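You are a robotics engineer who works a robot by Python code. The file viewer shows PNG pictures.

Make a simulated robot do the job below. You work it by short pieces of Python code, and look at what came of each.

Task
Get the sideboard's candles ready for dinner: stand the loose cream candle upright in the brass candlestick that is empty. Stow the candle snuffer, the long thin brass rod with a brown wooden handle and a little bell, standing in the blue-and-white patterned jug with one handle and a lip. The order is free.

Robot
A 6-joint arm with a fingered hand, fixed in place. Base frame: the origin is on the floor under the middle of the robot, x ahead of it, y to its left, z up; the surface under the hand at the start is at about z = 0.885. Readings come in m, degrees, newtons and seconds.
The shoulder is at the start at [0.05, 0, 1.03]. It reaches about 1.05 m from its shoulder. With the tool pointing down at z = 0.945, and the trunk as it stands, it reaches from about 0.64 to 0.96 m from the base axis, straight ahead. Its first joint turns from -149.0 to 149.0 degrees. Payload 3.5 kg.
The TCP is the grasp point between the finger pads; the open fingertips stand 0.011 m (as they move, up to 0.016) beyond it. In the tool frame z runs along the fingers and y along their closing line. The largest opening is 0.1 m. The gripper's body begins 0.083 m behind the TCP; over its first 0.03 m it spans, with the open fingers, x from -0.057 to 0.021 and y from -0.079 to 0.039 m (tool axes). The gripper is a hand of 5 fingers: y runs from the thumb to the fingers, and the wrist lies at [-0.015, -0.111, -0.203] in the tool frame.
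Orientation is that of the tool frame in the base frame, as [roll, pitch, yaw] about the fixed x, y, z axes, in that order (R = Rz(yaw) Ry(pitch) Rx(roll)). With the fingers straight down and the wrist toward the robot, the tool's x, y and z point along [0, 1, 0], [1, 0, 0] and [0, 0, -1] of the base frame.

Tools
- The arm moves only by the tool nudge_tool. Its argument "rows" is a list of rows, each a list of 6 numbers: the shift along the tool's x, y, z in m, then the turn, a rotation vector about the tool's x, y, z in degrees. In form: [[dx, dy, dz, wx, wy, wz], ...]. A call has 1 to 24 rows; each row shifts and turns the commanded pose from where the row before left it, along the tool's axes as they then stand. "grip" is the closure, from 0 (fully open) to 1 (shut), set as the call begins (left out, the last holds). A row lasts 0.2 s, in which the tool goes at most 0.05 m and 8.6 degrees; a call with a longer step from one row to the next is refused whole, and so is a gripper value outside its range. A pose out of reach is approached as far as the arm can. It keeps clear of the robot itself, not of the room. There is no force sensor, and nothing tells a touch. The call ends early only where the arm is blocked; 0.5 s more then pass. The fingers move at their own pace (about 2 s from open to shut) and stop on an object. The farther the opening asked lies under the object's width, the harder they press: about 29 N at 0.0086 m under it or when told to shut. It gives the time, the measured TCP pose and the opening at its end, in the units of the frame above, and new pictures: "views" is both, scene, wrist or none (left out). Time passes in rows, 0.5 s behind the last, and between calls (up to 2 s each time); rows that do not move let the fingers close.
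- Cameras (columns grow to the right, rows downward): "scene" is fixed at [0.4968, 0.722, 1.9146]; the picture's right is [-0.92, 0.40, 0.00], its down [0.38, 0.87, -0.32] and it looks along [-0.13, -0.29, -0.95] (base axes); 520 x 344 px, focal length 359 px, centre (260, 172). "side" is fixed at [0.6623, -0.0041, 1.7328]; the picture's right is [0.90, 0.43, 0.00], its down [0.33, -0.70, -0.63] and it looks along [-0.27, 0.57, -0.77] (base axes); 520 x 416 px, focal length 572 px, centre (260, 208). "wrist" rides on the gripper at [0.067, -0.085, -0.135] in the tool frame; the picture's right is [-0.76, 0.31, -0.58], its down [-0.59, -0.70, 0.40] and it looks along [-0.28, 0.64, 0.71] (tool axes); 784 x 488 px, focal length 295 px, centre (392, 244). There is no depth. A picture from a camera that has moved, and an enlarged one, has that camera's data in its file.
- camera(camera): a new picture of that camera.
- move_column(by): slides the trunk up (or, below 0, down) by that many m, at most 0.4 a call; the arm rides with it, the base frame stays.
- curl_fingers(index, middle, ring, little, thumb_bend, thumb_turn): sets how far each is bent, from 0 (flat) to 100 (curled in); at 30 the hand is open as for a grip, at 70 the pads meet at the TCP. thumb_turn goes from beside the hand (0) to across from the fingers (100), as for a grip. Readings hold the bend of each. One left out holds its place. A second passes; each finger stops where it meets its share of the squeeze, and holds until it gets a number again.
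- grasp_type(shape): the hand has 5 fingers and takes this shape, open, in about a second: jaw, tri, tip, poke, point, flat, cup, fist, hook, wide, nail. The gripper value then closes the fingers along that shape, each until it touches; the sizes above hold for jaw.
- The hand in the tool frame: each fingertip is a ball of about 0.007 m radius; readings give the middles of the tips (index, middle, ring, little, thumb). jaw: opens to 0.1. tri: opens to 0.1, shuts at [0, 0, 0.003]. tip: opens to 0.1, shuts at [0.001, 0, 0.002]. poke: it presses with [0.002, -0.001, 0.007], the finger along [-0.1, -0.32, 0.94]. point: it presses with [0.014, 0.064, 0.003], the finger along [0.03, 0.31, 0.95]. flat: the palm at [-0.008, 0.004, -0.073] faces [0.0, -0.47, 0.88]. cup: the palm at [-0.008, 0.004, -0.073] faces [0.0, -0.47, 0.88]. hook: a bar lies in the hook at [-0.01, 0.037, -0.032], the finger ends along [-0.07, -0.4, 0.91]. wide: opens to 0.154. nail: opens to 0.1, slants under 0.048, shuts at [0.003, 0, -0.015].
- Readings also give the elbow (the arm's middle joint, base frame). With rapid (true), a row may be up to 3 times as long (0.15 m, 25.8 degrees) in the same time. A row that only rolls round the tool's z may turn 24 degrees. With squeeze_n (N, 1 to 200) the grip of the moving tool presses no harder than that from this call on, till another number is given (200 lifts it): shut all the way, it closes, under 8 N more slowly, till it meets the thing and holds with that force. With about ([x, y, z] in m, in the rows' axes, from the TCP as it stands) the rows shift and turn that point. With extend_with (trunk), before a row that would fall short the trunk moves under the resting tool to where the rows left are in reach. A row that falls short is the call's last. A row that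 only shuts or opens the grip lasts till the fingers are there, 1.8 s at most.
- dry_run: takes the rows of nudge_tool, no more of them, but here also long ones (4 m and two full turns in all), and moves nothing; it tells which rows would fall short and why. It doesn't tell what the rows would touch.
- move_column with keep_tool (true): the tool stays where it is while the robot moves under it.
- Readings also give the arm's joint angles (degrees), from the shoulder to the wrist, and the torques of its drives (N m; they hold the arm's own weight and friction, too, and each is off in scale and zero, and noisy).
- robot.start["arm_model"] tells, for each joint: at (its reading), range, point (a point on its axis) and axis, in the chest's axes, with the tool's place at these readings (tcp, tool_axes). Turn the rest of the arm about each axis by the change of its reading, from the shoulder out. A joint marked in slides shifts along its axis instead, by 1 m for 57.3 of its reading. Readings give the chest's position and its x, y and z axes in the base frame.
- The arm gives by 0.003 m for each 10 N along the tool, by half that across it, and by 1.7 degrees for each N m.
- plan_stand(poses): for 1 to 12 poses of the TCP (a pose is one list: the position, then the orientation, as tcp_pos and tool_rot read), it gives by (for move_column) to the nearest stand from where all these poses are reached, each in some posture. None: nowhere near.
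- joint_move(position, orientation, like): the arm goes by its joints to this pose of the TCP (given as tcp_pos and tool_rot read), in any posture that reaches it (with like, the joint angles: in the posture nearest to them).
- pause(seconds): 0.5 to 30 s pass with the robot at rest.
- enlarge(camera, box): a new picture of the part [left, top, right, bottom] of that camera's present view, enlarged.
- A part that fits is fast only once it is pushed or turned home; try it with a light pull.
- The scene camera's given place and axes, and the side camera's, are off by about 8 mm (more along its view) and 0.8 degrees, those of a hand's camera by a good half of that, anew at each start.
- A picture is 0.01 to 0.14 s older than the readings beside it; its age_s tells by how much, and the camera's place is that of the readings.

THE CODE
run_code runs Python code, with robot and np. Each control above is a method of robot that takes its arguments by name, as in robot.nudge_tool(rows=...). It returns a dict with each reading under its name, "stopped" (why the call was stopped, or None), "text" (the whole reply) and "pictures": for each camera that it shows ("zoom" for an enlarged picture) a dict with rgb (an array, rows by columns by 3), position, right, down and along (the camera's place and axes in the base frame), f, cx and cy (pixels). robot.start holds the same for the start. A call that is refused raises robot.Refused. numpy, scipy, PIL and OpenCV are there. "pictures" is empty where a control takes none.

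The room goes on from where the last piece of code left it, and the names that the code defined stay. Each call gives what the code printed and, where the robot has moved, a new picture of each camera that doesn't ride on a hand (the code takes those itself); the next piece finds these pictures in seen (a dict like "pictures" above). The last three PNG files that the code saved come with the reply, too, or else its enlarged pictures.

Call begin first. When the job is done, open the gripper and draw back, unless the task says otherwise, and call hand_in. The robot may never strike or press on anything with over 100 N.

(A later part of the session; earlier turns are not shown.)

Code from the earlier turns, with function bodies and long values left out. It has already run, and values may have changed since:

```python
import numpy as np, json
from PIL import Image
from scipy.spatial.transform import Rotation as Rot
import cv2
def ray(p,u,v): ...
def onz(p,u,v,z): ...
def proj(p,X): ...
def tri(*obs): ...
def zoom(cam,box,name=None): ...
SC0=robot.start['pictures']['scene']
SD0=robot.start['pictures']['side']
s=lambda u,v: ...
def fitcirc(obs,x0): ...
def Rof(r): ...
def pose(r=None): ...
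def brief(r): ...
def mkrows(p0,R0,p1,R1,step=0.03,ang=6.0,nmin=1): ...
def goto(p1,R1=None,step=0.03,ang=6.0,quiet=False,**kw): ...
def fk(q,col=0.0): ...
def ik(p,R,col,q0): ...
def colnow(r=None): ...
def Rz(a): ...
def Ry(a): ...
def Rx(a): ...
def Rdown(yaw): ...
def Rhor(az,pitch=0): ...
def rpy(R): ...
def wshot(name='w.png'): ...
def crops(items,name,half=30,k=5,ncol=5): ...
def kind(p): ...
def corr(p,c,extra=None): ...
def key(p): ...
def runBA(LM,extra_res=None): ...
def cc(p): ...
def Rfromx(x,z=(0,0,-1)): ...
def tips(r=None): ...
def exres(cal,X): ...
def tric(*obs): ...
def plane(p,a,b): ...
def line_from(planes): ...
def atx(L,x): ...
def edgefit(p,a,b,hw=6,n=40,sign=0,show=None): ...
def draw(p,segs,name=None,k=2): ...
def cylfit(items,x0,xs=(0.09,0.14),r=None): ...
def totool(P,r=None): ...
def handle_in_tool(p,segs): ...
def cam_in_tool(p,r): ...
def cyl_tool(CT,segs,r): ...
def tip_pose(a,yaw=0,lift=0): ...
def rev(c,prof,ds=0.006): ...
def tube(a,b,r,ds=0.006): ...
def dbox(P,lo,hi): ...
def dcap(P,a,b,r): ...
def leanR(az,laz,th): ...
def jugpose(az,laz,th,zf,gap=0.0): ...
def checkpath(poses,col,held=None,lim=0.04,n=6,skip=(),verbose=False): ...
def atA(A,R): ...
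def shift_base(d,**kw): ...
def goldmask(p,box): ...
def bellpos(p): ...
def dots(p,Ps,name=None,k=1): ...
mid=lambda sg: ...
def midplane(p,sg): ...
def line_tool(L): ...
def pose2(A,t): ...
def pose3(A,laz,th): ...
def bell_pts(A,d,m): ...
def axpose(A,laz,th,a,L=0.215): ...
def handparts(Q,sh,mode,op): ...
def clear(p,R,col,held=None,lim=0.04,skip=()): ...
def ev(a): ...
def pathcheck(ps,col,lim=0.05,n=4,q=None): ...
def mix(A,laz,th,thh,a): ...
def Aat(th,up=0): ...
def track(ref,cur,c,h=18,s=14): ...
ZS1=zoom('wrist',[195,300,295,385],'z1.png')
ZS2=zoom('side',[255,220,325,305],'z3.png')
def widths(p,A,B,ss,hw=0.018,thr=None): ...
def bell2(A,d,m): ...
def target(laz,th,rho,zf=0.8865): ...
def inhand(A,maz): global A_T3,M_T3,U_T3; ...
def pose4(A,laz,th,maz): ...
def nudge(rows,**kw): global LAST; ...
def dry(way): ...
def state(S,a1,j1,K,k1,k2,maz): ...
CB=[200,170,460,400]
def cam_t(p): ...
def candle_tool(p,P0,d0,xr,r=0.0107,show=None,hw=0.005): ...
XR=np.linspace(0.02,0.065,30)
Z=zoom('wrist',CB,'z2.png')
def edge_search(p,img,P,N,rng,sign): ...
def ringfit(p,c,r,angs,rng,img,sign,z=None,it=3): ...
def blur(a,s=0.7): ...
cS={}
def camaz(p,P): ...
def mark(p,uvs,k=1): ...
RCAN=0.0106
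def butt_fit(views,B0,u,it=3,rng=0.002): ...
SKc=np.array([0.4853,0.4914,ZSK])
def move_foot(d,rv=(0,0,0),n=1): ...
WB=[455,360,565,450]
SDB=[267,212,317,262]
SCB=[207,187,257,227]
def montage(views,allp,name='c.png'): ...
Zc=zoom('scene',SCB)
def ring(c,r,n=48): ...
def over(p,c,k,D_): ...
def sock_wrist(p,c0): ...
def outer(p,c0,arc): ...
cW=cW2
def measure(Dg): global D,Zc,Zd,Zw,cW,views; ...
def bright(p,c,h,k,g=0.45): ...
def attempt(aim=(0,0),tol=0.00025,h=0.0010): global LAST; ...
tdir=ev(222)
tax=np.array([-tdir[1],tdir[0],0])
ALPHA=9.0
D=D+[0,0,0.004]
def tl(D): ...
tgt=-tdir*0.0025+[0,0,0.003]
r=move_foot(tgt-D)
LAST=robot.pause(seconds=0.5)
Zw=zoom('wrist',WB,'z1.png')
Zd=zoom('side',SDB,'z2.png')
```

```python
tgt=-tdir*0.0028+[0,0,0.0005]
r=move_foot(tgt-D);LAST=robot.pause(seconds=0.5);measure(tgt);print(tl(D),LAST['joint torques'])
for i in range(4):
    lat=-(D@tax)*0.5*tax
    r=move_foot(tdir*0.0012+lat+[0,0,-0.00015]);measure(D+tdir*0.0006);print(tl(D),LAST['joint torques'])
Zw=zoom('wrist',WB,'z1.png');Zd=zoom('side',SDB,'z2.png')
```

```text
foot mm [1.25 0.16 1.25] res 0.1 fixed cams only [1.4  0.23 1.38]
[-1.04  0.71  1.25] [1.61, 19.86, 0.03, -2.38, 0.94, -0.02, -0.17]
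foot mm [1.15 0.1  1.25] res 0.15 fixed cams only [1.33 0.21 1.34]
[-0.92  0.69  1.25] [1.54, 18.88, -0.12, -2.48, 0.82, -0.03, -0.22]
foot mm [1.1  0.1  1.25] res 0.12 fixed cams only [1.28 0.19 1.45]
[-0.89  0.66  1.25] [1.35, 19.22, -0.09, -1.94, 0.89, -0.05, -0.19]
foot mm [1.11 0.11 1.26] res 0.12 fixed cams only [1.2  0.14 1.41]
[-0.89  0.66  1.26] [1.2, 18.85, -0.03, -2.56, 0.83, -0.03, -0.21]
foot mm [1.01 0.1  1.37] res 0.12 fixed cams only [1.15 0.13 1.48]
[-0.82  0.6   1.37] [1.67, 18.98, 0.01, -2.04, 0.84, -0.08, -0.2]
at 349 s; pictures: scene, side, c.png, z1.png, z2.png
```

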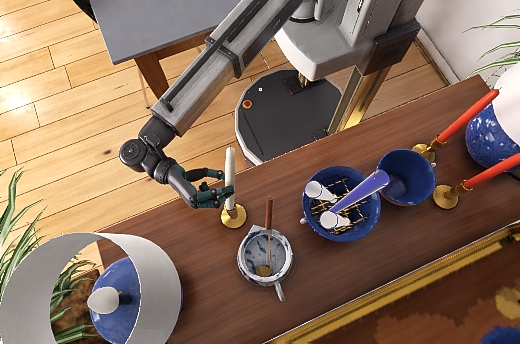

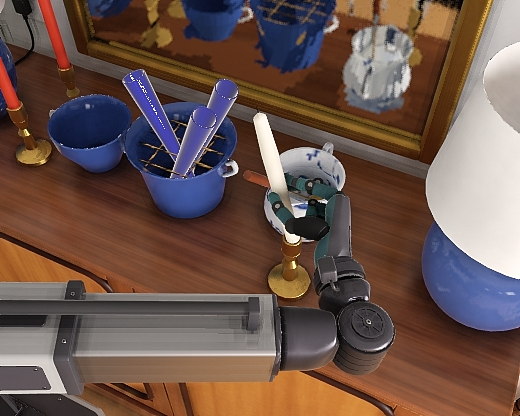

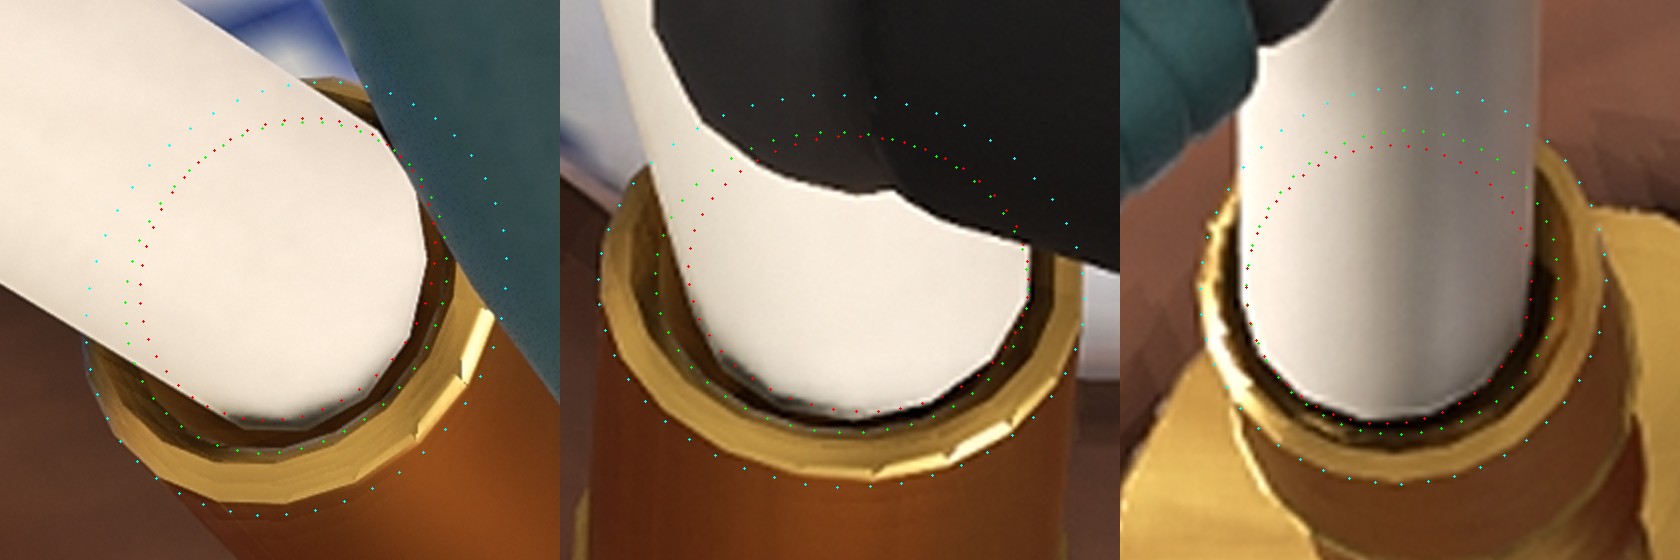

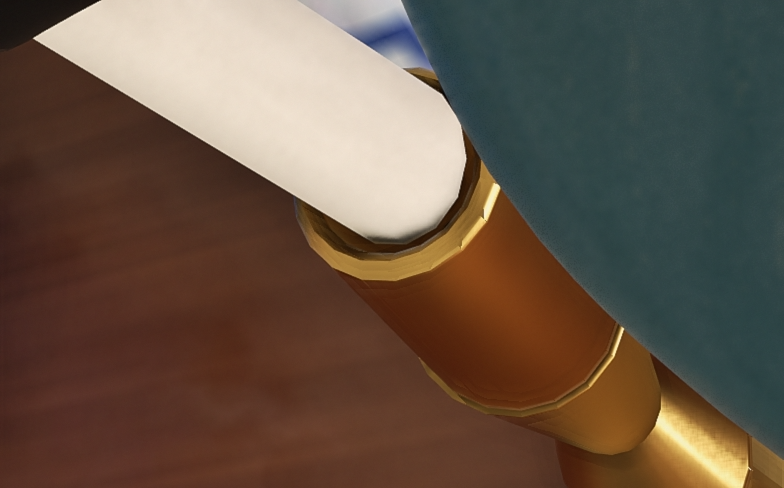

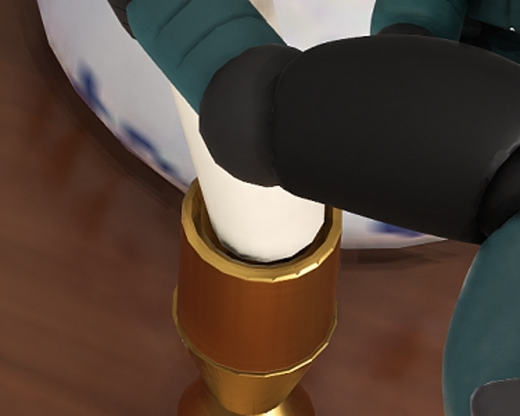

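```python
U=Rot.from_rotvec(tax*np.radians(11)).as_matrix()@np.array([0,0,1.])
for i in range(4):
    r=move_foot([0,0,0.0004]);LAST=robot.pause(seconds=0.5);measure(D);print(tl(D),LAST['joint torques'])
    if LAST['joint torques'][4]>1.2: break
Zw=zoom('wrist',WB,'z1.png');Zd=zoom('side',SDB,'z2.png');print(LAST['fingertips'])
Z=zoom('wrist',CB);print(candle_tool(Z,[0,0,0.003],[1,0,0],XR)[0])
```

```text
foot mm [1.11 0.14 1.4 ] res 0.11 fixed cams only [1.21 0.2  1.46]
[-0.92  0.64  1.4 ] [1.58, 19.26, -0.12, -2.3, 0.81, -0.06, -0.17]
foot mm [ 0.77 -0.29  1.69] res 0.12 fixed cams only [ 0.79 -0.28  1.74]
Traceback (most recent call last):
  File "code109", line 4, in <module>
    r=move_foot([0,0,0.0004]);LAST=robot.pause(seconds=0.5);measure(D);print(tl(D),LAST['joint torques'])
                                                            ~~~~~~~^^^
  File "code102", line 9, in measure
    Image.fromarray(np.hstack([over(Zw,cW,2,D),over(Zd,cS['side'],3,D),over(Zc,cS['scene'],4,D)])).save('c.png');return D
                    ~~~~~~~~~^^^^^^^^^^^^^^^^^^^^^^^^^^^^^^^^^^^^^^^^^^^^^^^^^^^^^^^^^^^^^^^^^^^^
ValueError: all the input array dimensions except for the concatenation axis must match exactly, but along dimension 0, the array at index 0 has size 0 and the array at index 1 has size 560
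at 350 s; pictures: scene, side, c.png
```

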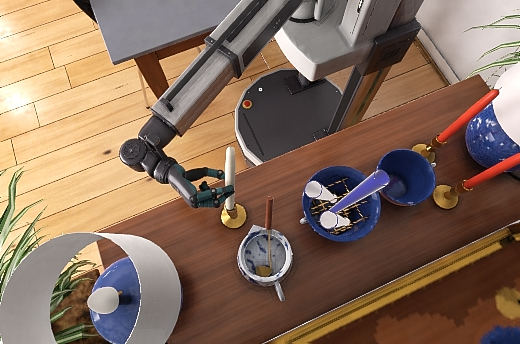

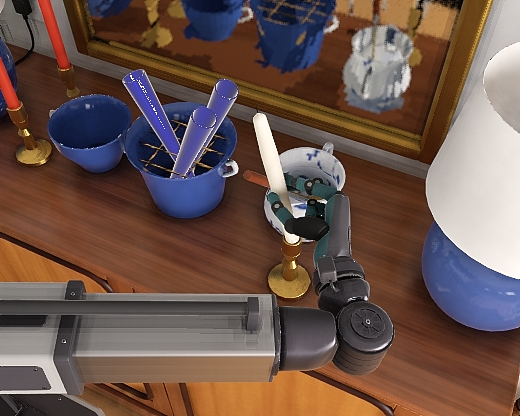

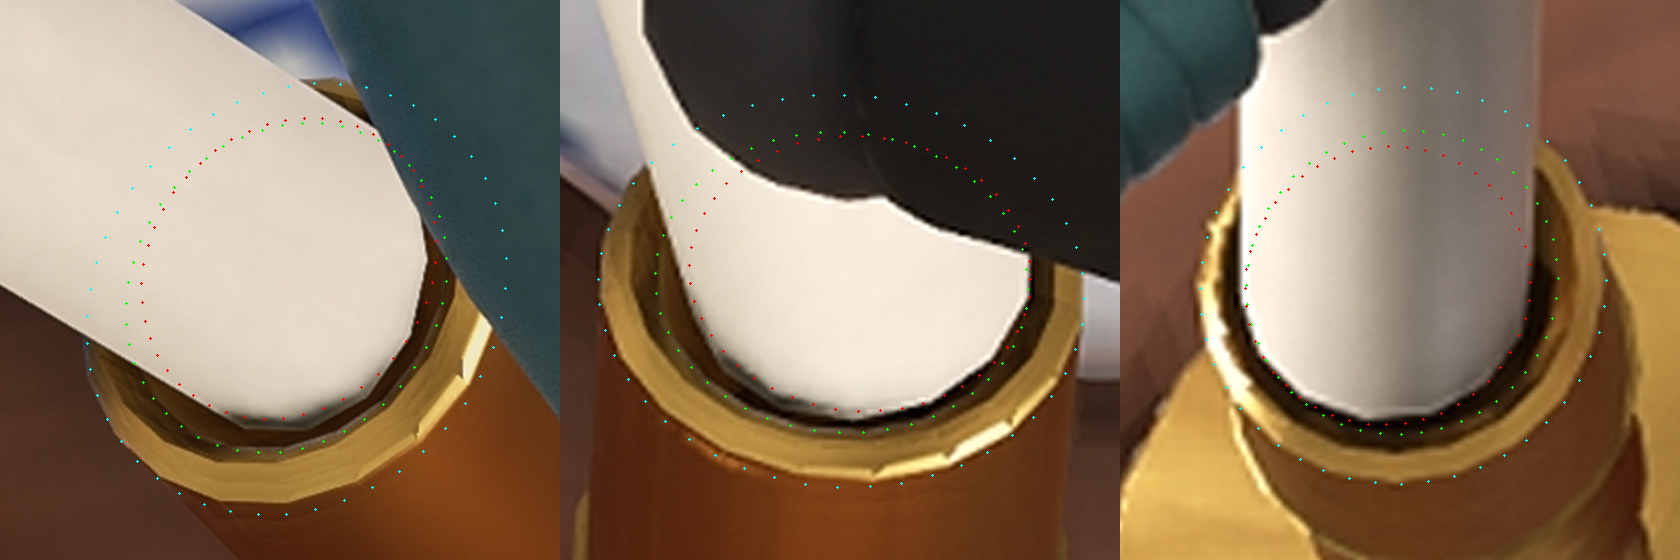

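```python
def over(p,c,k,D_):
    im=cv2.resize(p['rgb'],None,fx=k,fy=k,interpolation=cv2.INTER_CUBIC)
    Q=Rot.align_vectors([U],[[0,0,1]])[0].as_matrix()
    for P,col in ((ring(c,0.0116),(0,255,0)),(ring(np.zeros(3),RCAN)@Q.T+c+D_,(255,0,0))):
        for u in proj(cc(p),P): cv2.circle(im,(int(round((u[0]+.5)*k-.5)),int(round((u[1]+.5)*k-.5))),1,col,-1)
    x,y=(proj(cc(p),c)*k).astype(int);im=np.pad(im,((280,280),(280,280),(0,0)));return im[y:y+560,x:x+560]
LAST=robot.pause(seconds=0.5);measure(D);print(tl(D),LAST['joint torques'])
for i in range(2):
    r=move_foot(tdir*0.0012);measure(D);print(tl(D),LAST['joint torques'])
for i in range(3):
    r=move_foot([0,0,-0.0007]);measure(D);print(tl(D),LAST['joint torques'])
    if LAST['joint torques'][4]<0.9: break
Zw=zoom('wrist',WB,'z1.png');Zd=zoom('side',SDB,'z2.png')
```

```text
foot mm [ 0.68 -0.34  1.65] res 0.14 fixed cams only [ 0.71 -0.35  1.74]
[-0.28  0.71  1.65] [1.35, 20.5, -0.04, -3.19, 1.25, -0.16, -0.1]
foot mm [ 0.52 -0.42  1.49] res 0.13 fixed cams only [ 0.63 -0.37  1.69]
[-0.1   0.66  1.49] [0.8, 21.08, 0.04, -3.2, 1.3, -0.12, -0.03]
foot mm [ 0.25 -0.26  1.51] res 0.12 fixed cams only [ 0.4  -0.21  1.76]
[-0.01  0.36  1.51] [1.64, 20.23, -0.15, -2.9, 1.23, -0.22, -0.11]
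foot mm [ 0.24 -0.29  1.53] res 0.12 fixed cams only [ 0.35 -0.23  1.73]
[0.01 0.37 1.53] [1.41, 20.48, -0.05, -3.2, 1.25, -0.17, -0.08]
foot mm [ 0.25 -0.32  1.54] res 0.11 fixed cams only [ 0.36 -0.26  1.75]
[0.03 0.4  1.54] [1.31, 19.36, -0.01, -3.52, 0.97, -0.08, -0.12]
foot mm [ 0.2  -0.23  1.49] res 0.13 fixed cams only [ 0.32 -0.16  1.63]
[0.01 0.31 1.49] [1.55, 18.0, -0.04, -2.86, 0.53, -0.01, -0.21]
at 353 s; pictures: scene, side, c.png, z1.png, z2.png
```

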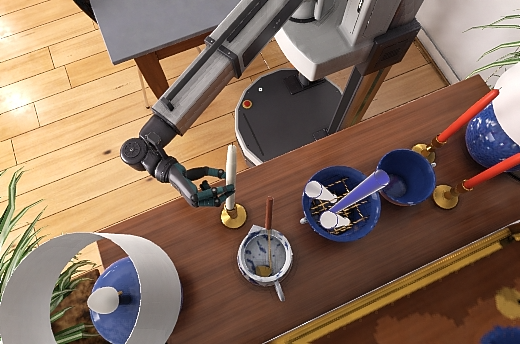

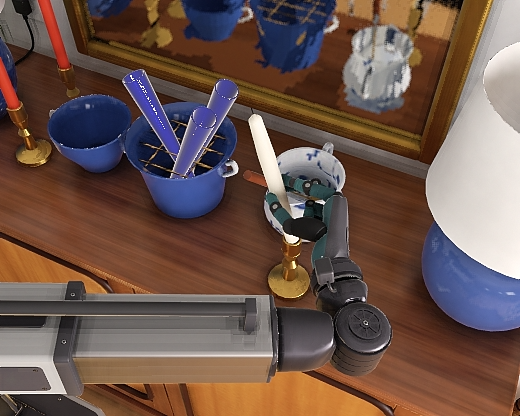

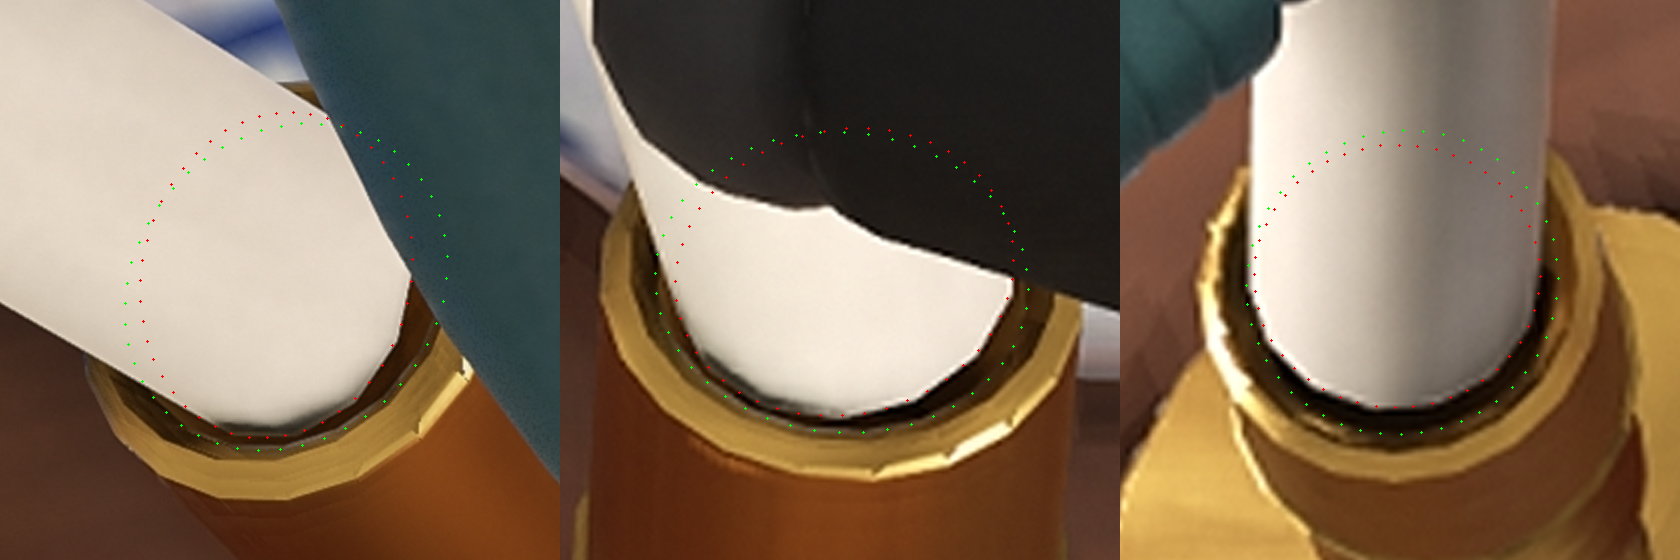

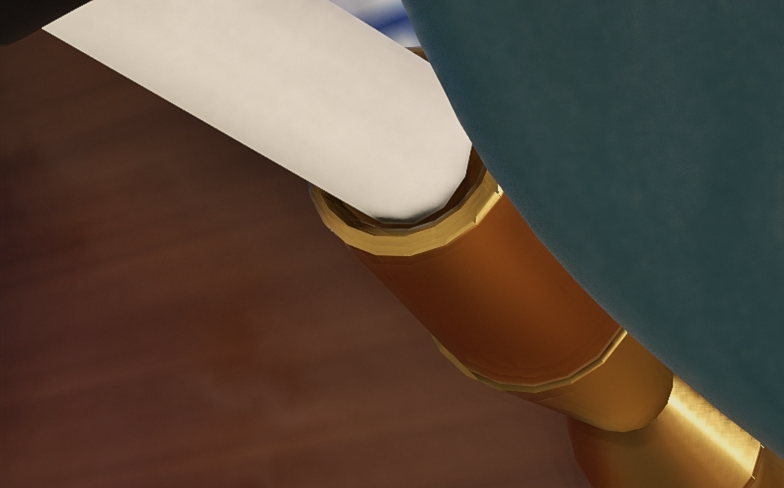

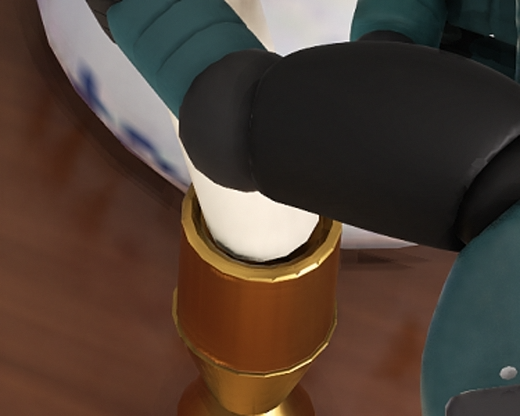

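```python
def wick(Ug,show=None):
    """top of the wick from the two fixed cameras"""
    Pg=SKc+D+Ug*0.281;obs=[];ims=[]
    for cam,base,hw in (('side',SD0,26),('scene',SC0,22)):
        c=proj(cc(base),Pg);Z=zoom(cam,[int(c[0]-hw),int(c[1]-hw*0.8),int(c[0]+hw),int(c[1]+hw*0.8)])
        g=blur(Z['rgb'].max(2),1.0);wh=blur(Z['rgb'].min(2),1.0)
        dark=(g<65).astype(np.uint8);n,lab,st,cen=cv2.connectedComponentsWithStats(dark);best=None
        for i in range(1,n):
            if not 15<st[i,4]<900: continue
            m=cv2.dilate((lab==i).astype(np.uint8),np.ones((9,9)))>0;sc=(wh[m]>150).sum()
            if sc>3 and (best is None or sc>best[0]): best=(sc,i)
        if best is None: ims.append(Z['rgb'][:344]);continue
        ys,xs=np.nonzero(lab==best[1]);k=ys>=ys.max()-2;uv=(xs[k].mean(),ys[k].mean());obs.append((Z,*uv));ims.append(mark(Z,[uv])[:344])
    if show: Image.fromarray(np.hstack(ims)).save(show)
    if len(obs)<2: return None
    X,e=tric(*obs);u=X-SKc-D;print('wick',X,e,'len',round(np.linalg.norm(u),4),'tilt x,y deg',np.degrees(u[:2]/np.linalg.norm(u)).round(2));return u/np.linalg.norm(u)
u=wick(U,'k.png');print(u)
```

```text
wick [0.4257 0.4865 1.2318] [0.0139, 0.0139] len 0.2235 tilt x,y deg [-15.33  -1.2 ]
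[-0.2675 -0.0209  0.9633]
at 353 s; pictures: k.png
```

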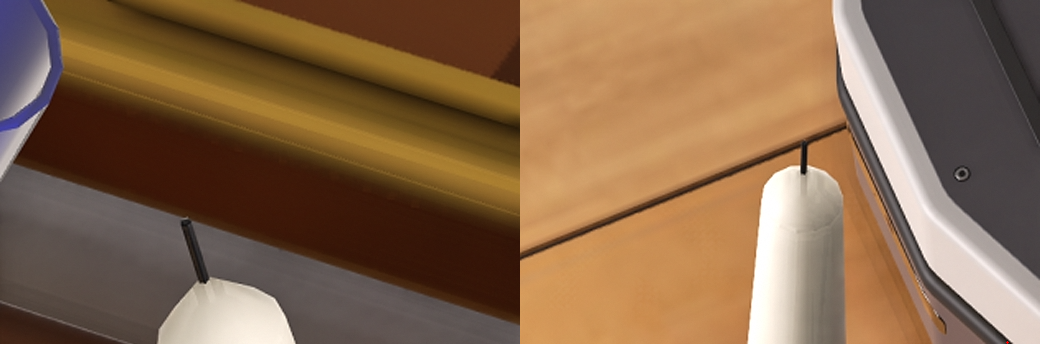

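```python
print(U, D, SKc, tdir, tax)
print(WB,SDB,SCB,CB)
r=robot.pause(seconds=0.5)
print(r['text'])
```

```text
[-0.1418 -0.1277  0.9816] [ 0.0002 -0.0002  0.0015] [0.4853 0.4914 1.015 ] [-0.7431 -0.6691  0.    ] [ 0.6691 -0.7431  0.    ]
[455, 360, 565, 450] [267, 212, 317, 262] [207, 187, 257, 227] [200, 170, 460, 400]
t: 353.7
tcp_pos: [0.4688, 0.473, 1.1367]
tool_rot: [118.4, -80.6, -133.1]
opening: 0.0136
shape: tri
bend: [64.0, 64.0, 100.0, 100.0, 64.0, 100.0]
fingertips: [[0.0093, 0.0141, 0.0052], [-0.0088, 0.0153, 0.0032], [-0.0225, -0.0199, -0.0549], [-0.0323, -0.0168, -0.0632], [0.0005, -0.0161, 0.0035]]
joint angles: [-28.0, 84.8, 0.0, 11.0, 90.5, -100.4, -14.3]
joint torques: [1.63, 18.24, -0.11, -2.27, 0.49, -0.03, -0.19]
elbow: [0.5507, 0.2672, 1.1335]
trunk travel left (down, up): [-0.678, 0.032]
chest position: [-0.0019, 0.0011, 1.1825]
chest axes: [[1.0, 0.0, 0.0008], [0.0, 1.0, -0.0013], [-0.0008, 0.0013, 1.0]]
at 354 s; pictures: scene, side
```

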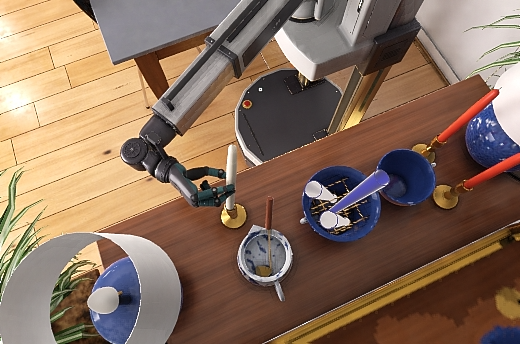

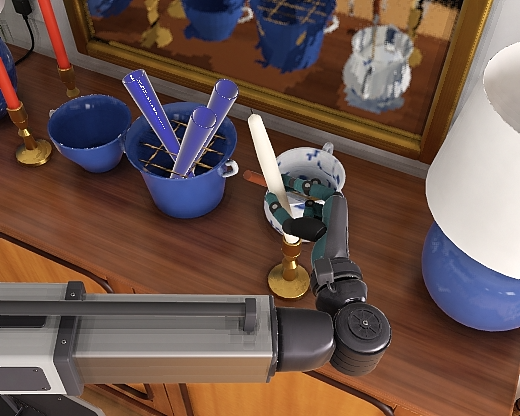

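```python
WS=[225,95,305,159]; WC=[205,125,261,181]
Ws=zoom('side',WS);Wc=zoom('scene',WC)
print(Ws['rgb'].shape,Wc['rgb'].shape)
h=max(Ws['rgb'].shape[0],Wc['rgb'].shape[0])
def hs(*ims):
    h=max(i.shape[0] for i in ims)
    return np.hstack([np.pad(i,((0,h-i.shape[0]),(0,0),(0,0))) for i in ims])
Image.fromarray(hs(Ws['rgb'],Wc['rgb'])).save('k.png')
measure(D);print(tl(D))
```

```text
(416, 520, 3) (344, 520, 3)
foot mm [ 0.15 -0.18  1.38] res 0.13 fixed cams only [ 0.33 -0.11  1.63]
[0.01 0.23 1.38]
at 354 s; pictures: k.png, c.png
```

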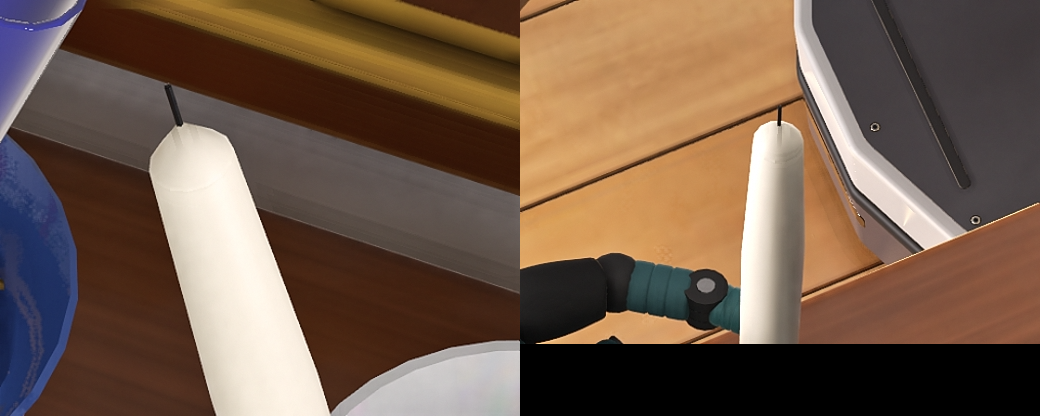

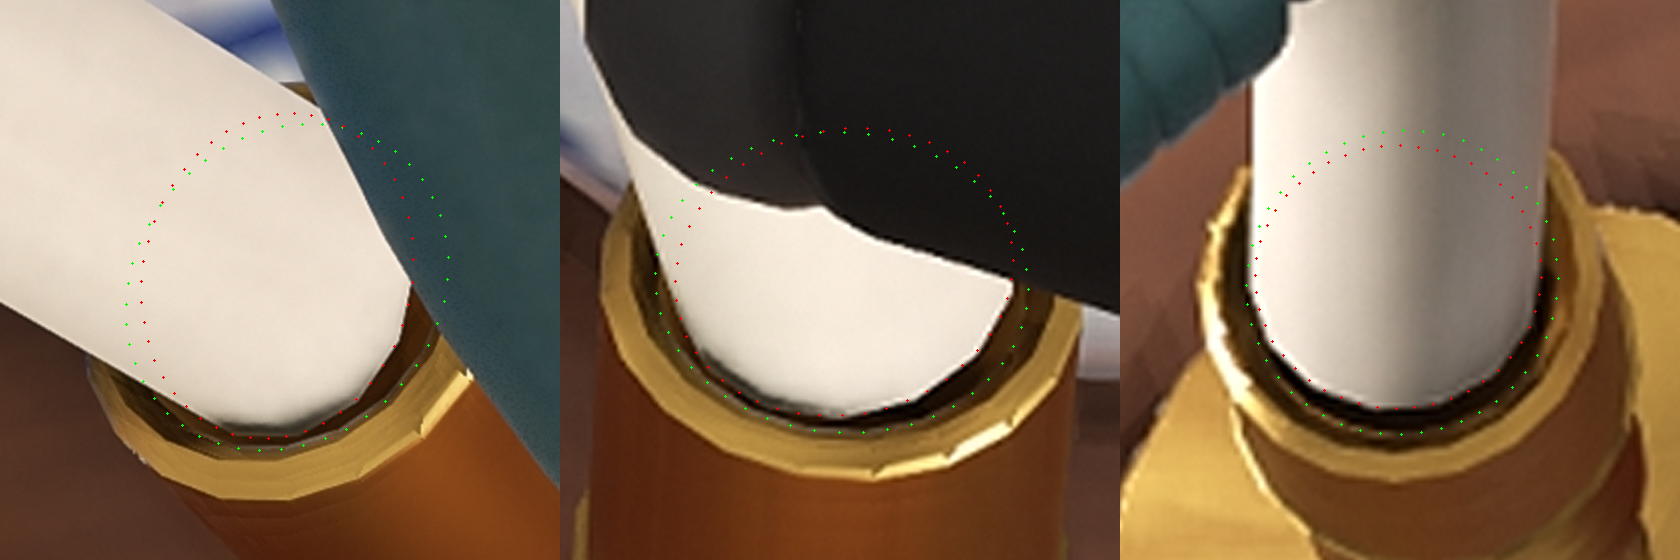

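```python
w=tric((Ws,180,126),(Wc,260,125));print(w)
wp=w[0] if isinstance(w,tuple) else w
v=wp-(SKc+D);print(np.linalg.norm(v),v/np.linalg.norm(v),np.degrees(np.arctan2(v@tdir,v[2])),np.degrees(np.arctan2(v@tax,v[2])))
```

```text
(array([0.4391, 0.4517, 1.282 ]), [0.0004, 0.0004])
0.2725129249508719 [-0.1701 -0.145   0.9747] 12.911488537435213 -0.3543606533287409
at 354 s; pictures: none, as the robot has not moved
```

```python
U=v/np.linalg.norm(v)
def st(r,tag=''):
    print(tag,'z',r['tcp_pos'],'tq1',r['joint torques'][1],'tq3',r['joint torques'][3],'tq4',r['joint torques'][4],'tq5',r['joint torques'][5],'tq6',r['joint torques'][6],'open',r['opening'])
LAST=r
for k in range(3):
    r=move_foot(-0.0005*tax);st(r,k)
measure(D);print(tl(D))
```

```text
0 z [0.4688, 0.473, 1.1367] tq1 18.14 tq3 -2.36 tq4 0.49 tq5 -0.03 tq6 -0.19 open 0.0136
1 z [0.4684, 0.4733, 1.1373] tq1 19.09 tq3 -2.14 tq4 0.61 tq5 -0.02 tq6 -0.12 open 0.0136
2 z [0.4697, 0.4749, 1.1369] tq1 18.68 tq3 -2.44 tq4 0.38 tq5 0.03 tq6 -0.15 open 0.0136
foot mm [0.38 0.03 1.47] res 0.08 fixed cams only [0.39 0.05 1.44]
[-0.3   0.23  1.47]
at 355 s; pictures: scene, side, c.png
```

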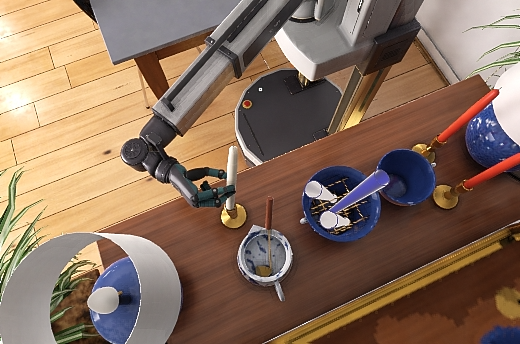

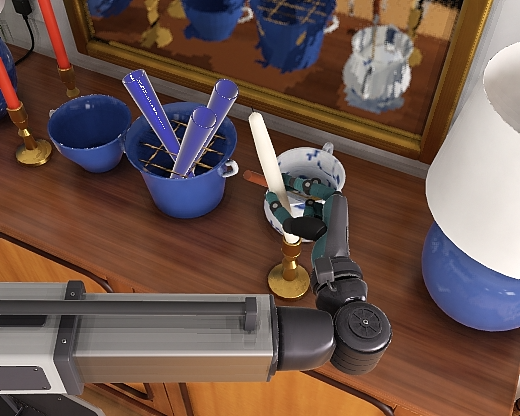

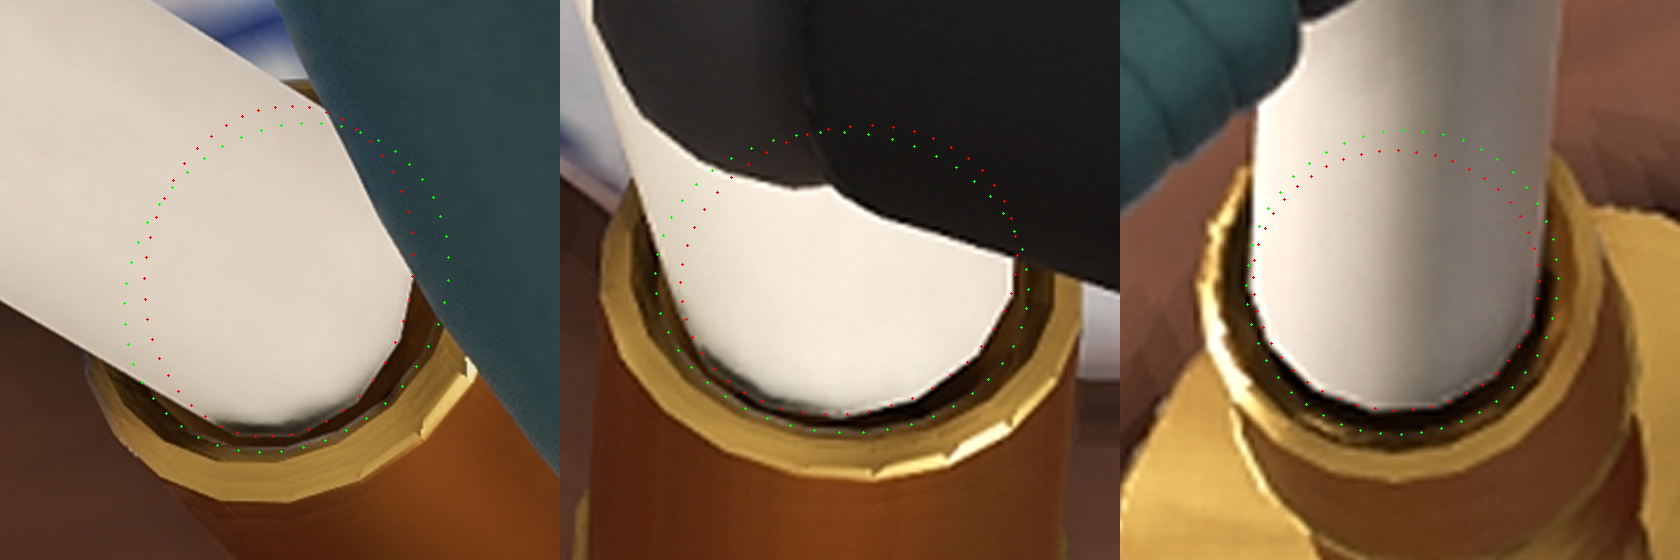

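```python
print([(j.get('range')) for j in robot.start['arm_model']['joints']] if isinstance(robot.start['arm_model'],dict) and 'joints' in robot.start['arm_model'] else robot.start['arm_model'])
for a,n in [(6,3),(-12,6),(6,3)]:
    r=move_foot((0,0,0),U*a,n);st(r,a)
measure(D);print(tl(D))
```

```text
{'at': [-71.86, 128.34, 0.0, 5.43, -37.56, -110.39, 52.71], 'range': [[-147.0, 147.0], [38.0, 138.0], [0.0, 0.0], [0.0, 19.0], [-164.0, 164.0], [-115.0, 115.0], [-172.0, 172.0]], 'point': [[0.0513, -0.0015, -0.1298], [0.0515, -0.0017, 0.0002], [0.1398, 0.2663, 0.2239], [0.1679, 0.3517, 0.2952], [0.1679, 0.3517, 0.2952], [0.1924, 0.4262, 0.3573], [0.2314, 0.4263, 0.3053]], 'axis': [[-0.0015, 0.0016, -1.0], [0.9503, -0.3113, -0.0019], [0.0, 0.0, 0.0], [0.2451, 0.7443, 0.6212], [0.2451, 0.7443, 0.6212], [0.6363, -0.607, 0.4762], [0.6002, 0.0018, -0.7998]], 'slides': [False, False, False, True, False, False, False], 'tcp': [0.3032, 0.4416, 0.1542], 'tool_axes': [[0.0001, 1.0, 0.0023], [1.0, -0.0001, -0.002], [-0.002, 0.0023, -1.0]]}
6 z [0.4706, 0.4734, 1.1359] tq1 21.62 tq3 -4.48 tq4 1.21 tq5 -0.24 tq6 -0.09 open 0.0136
-12 z [0.4705, 0.4732, 1.1361] tq1 19.88 tq3 -4.07 tq4 1.41 tq5 -0.15 tq6 -0.01 open 0.0136
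6 z [0.4701, 0.4734, 1.136] tq1 20.33 tq3 -4.0 tq4 1.27 tq5 -0.18 tq6 -0.09 open 0.0136
foot mm [0.14 0.2  0.5 ] res 0.08 fixed cams only [0.21 0.25 0.64]
[-0.23 -0.06  0.5 ]
at 359 s; pictures: scene, side, c.png
```

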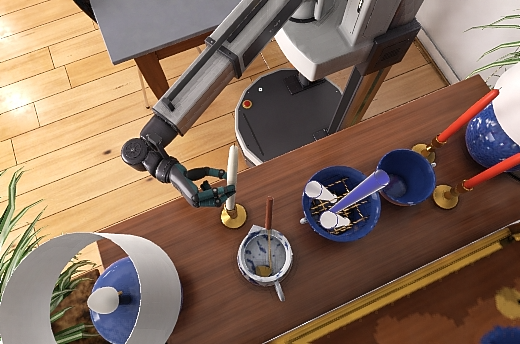

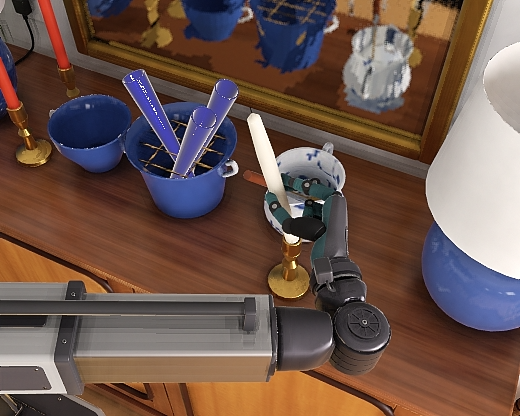

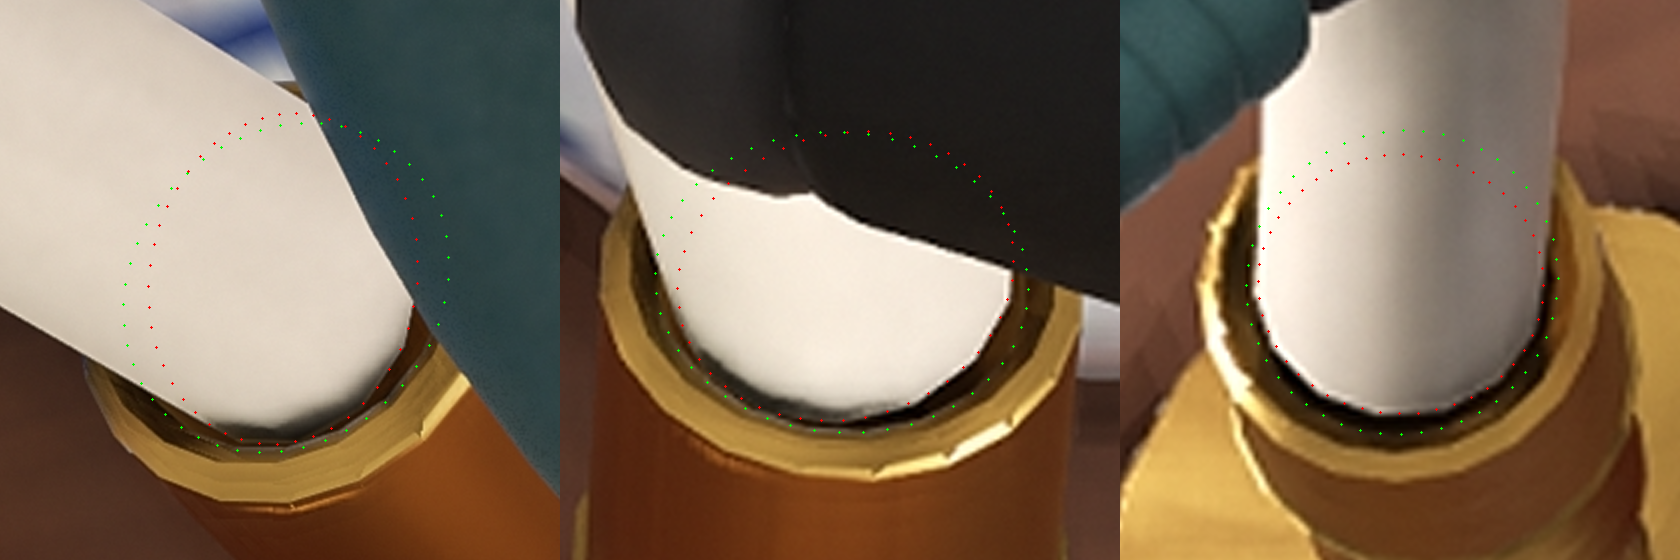

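```python
from scipy.spatial.transform import Rotation as Rot
def rotU(rv):
    global U
    U=Rot.from_rotvec(np.radians(rv)).apply(U)
r=move_foot((0,0,-0.0008),-2*tax,2);rotU(-2*tax);st(r,'a')
r=move_foot((0,0,-0.0008),-2*tax,2);rotU(-2*tax);st(r,'b')
for a,n in [(4,2),(-4,2)]:
    r=move_foot((0,0,0),U*a,n);st(r,a)
measure(D);print(tl(D),U)
```

```text
a z [0.4717, 0.4776, 1.136] tq1 20.06 tq3 -3.86 tq4 1.15 tq5 -0.1 tq6 -0.07 open 0.0136
b z [0.4744, 0.4795, 1.1366] tq1 19.93 tq3 -3.61 tq4 1.05 tq5 -0.15 tq6 -0.17 open 0.0136
4 z [0.4743, 0.4797, 1.1363] tq1 19.68 tq3 -3.18 tq4 0.54 tq5 -0.22 tq6 -0.17 open 0.0136
-4 z [0.474, 0.4795, 1.1354] tq1 19.71 tq3 -2.22 tq4 0.79 tq5 -0.02 tq6 -0.18 open 0.0137
foot mm [0.38 0.72 0.98] res 0.18 fixed cams only [0.43 0.74 0.98]
[-0.76 -0.28  0.98] [-0.1192 -0.0992  0.9879]
at 362 s; pictures: scene, side, c.png
```

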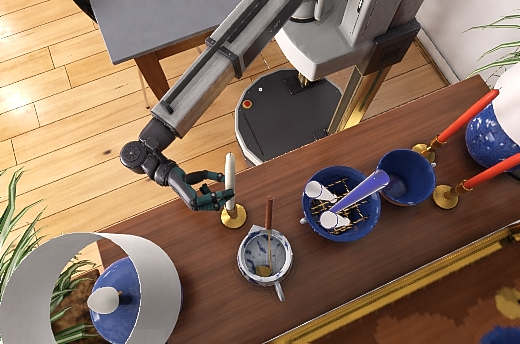

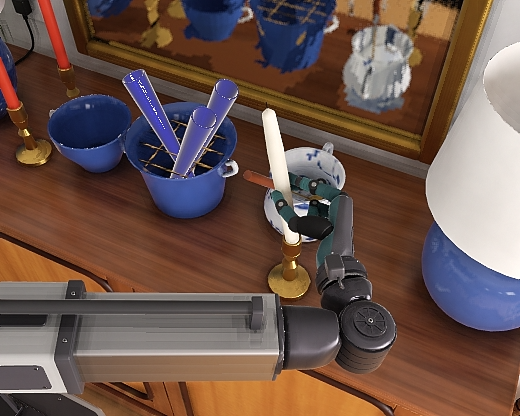

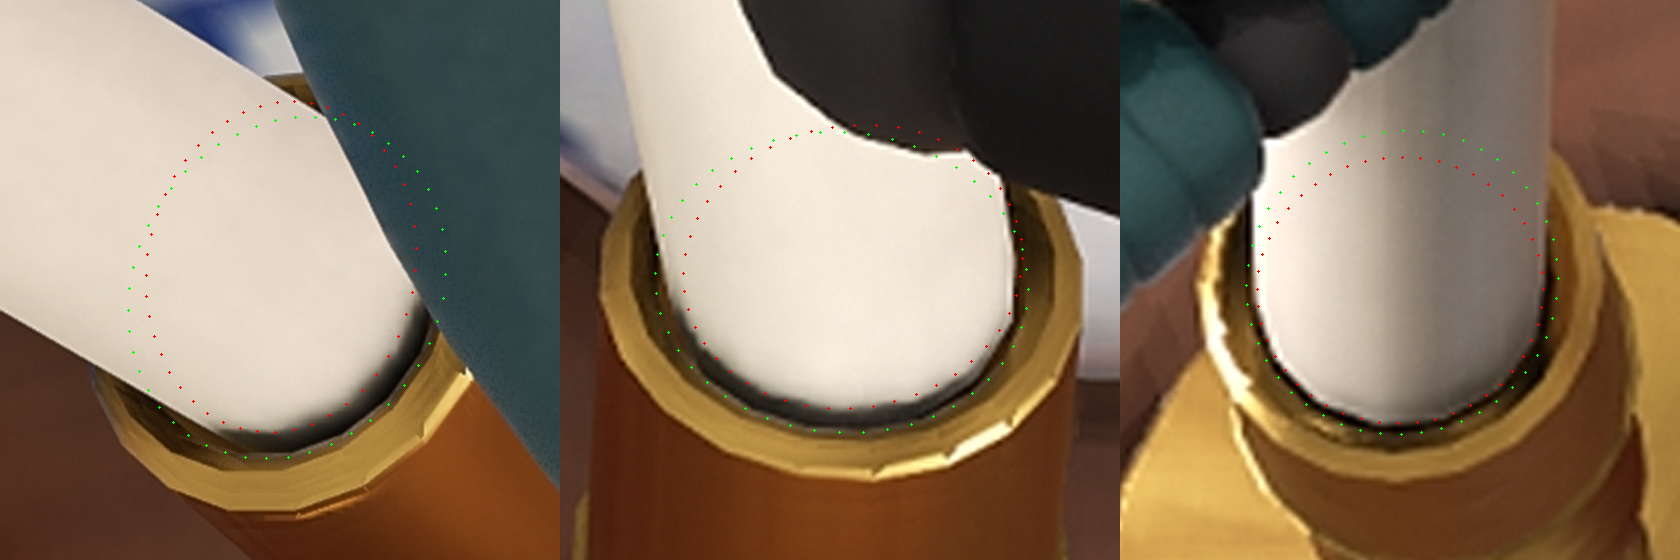

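```python
D=np.array([0,0,-0.0015])
r=move_foot((0,0,-0.0005),-2.5*tax,2);rotU(-2.5*tax);st(r,'a')
r=move_foot((0,0,-0.0005),-2.5*tax,2);rotU(-2.5*tax);st(r,'b')
for a,n in [(4,2),(-4,2)]:
    r=move_foot((0,0,-0.0005),U*a,n);st(r,a)
def look(name='c.png'):
    global Zw,Zd,Zc
    Zw=zoom('wrist',WB);Zd=zoom('side',SDB);Zc=zoom('scene',SCB)
    Image.fromarray(hs(Zw['rgb'],Zd['rgb'],Zc['rgb'])).save(name)
look()
```

```text
a z [0.4786, 0.4846, 1.1363] tq1 19.14 tq3 -3.5 tq4 0.89 tq5 -0.04 tq6 -0.14 open 0.0137
b z [0.4823, 0.4885, 1.1362] tq1 20.33 tq3 -3.23 tq4 0.98 tq5 -0.14 tq6 -0.14 open 0.0137
4 z [0.4819, 0.488, 1.136] tq1 20.29 tq3 -5.18 tq4 0.72 tq5 -0.26 tq6 -0.2 open 0.0137
-4 z [0.4833, 0.4868, 1.1348] tq1 20.5 tq3 -3.13 tq4 1.24 tq5 -0.15 tq6 -0.12 open 0.0137
at 364 s; pictures: scene, side, c.png
```

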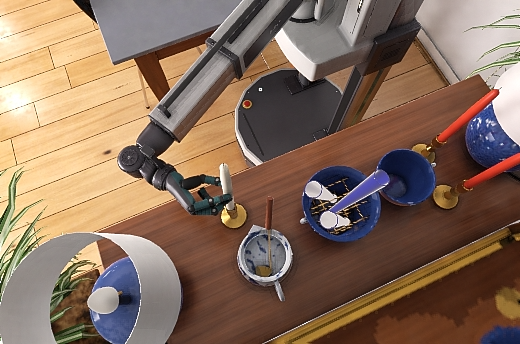

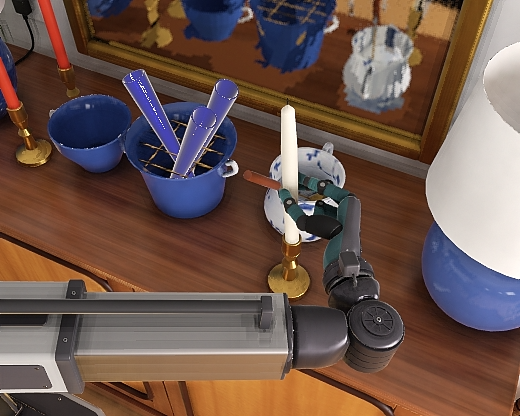

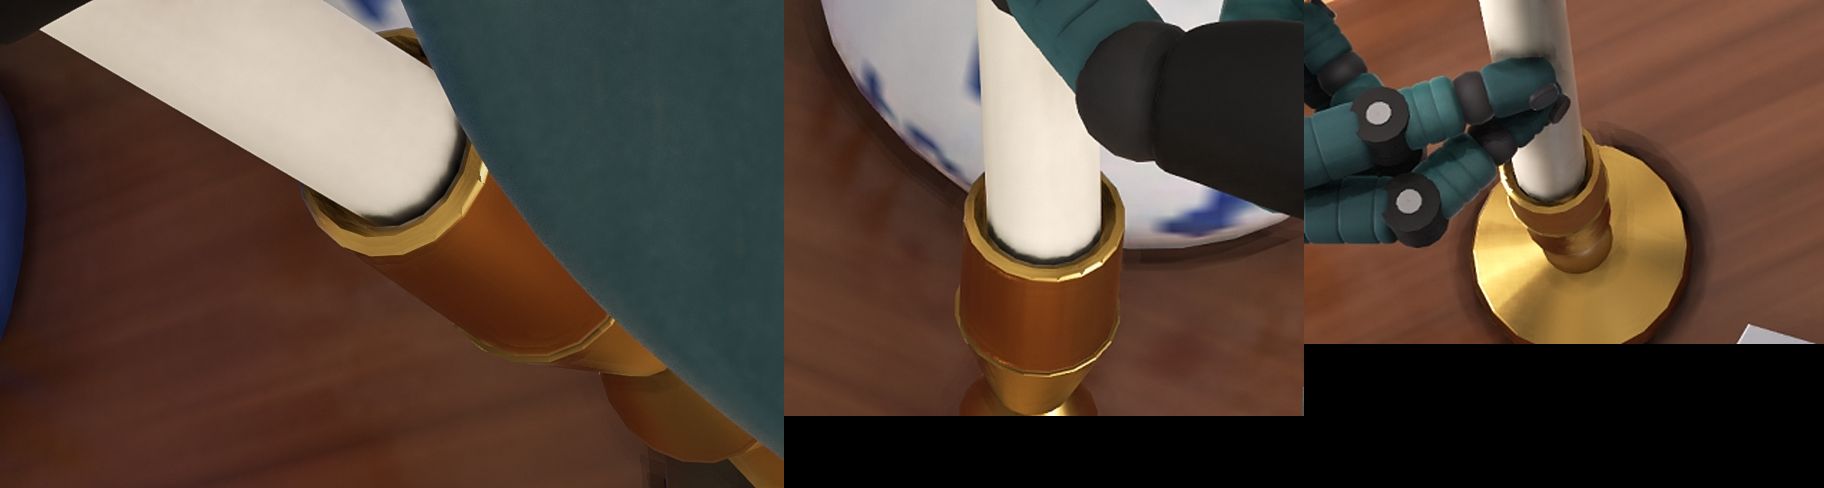

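```python
D=np.array([0,0,-0.0035])
r=move_foot((0,0,-0.0007),-1.7*tax,2);rotU(-1.7*tax);st(r,'a')
r=move_foot((0,0,-0.0007),-1.7*tax,2);rotU(-1.7*tax);st(r,'b')
r=move_foot((0,0,-0.0015),(0,0,3),2);st(r,'c')
r=move_foot((0,0,-0.0015),(0,0,-3),2);st(r,'d')
print(r['tool_rot'],pose()[1][:,0])
WS=[265,80,345,144]; WC=[195,150,255,210]
def wlook():
    global Ws,Wc
    Ws=zoom('side',WS);Wc=zoom('scene',WC)
    Image.fromarray(hs(Ws['rgb'],Wc['rgb'])).save('k.png')
wlook();look()
```

```text
a z [0.4854, 0.4898, 1.1351] tq1 21.84 tq3 -3.73 tq4 1.31 tq5 -0.14 tq6 -0.07 open 0.0137
b z [0.4872, 0.4919, 1.1351] tq1 21.18 tq3 -3.98 tq4 1.27 tq5 -0.14 tq6 -0.07 open 0.0137
c z [0.4882, 0.4925, 1.1332] tq1 21.09 tq3 -4.31 tq4 0.92 tq5 -0.26 tq6 -0.21 open 0.0137
d z [0.4873, 0.4913, 1.1309] tq1 22.11 tq3 -3.11 tq4 1.32 tq5 -0.18 tq6 -0.04 open 0.0137
[-45.7, -87.1, 31.0] [0.0434 0.0261 0.9987]
at 367 s; pictures: scene, side, k.png, c.png
```

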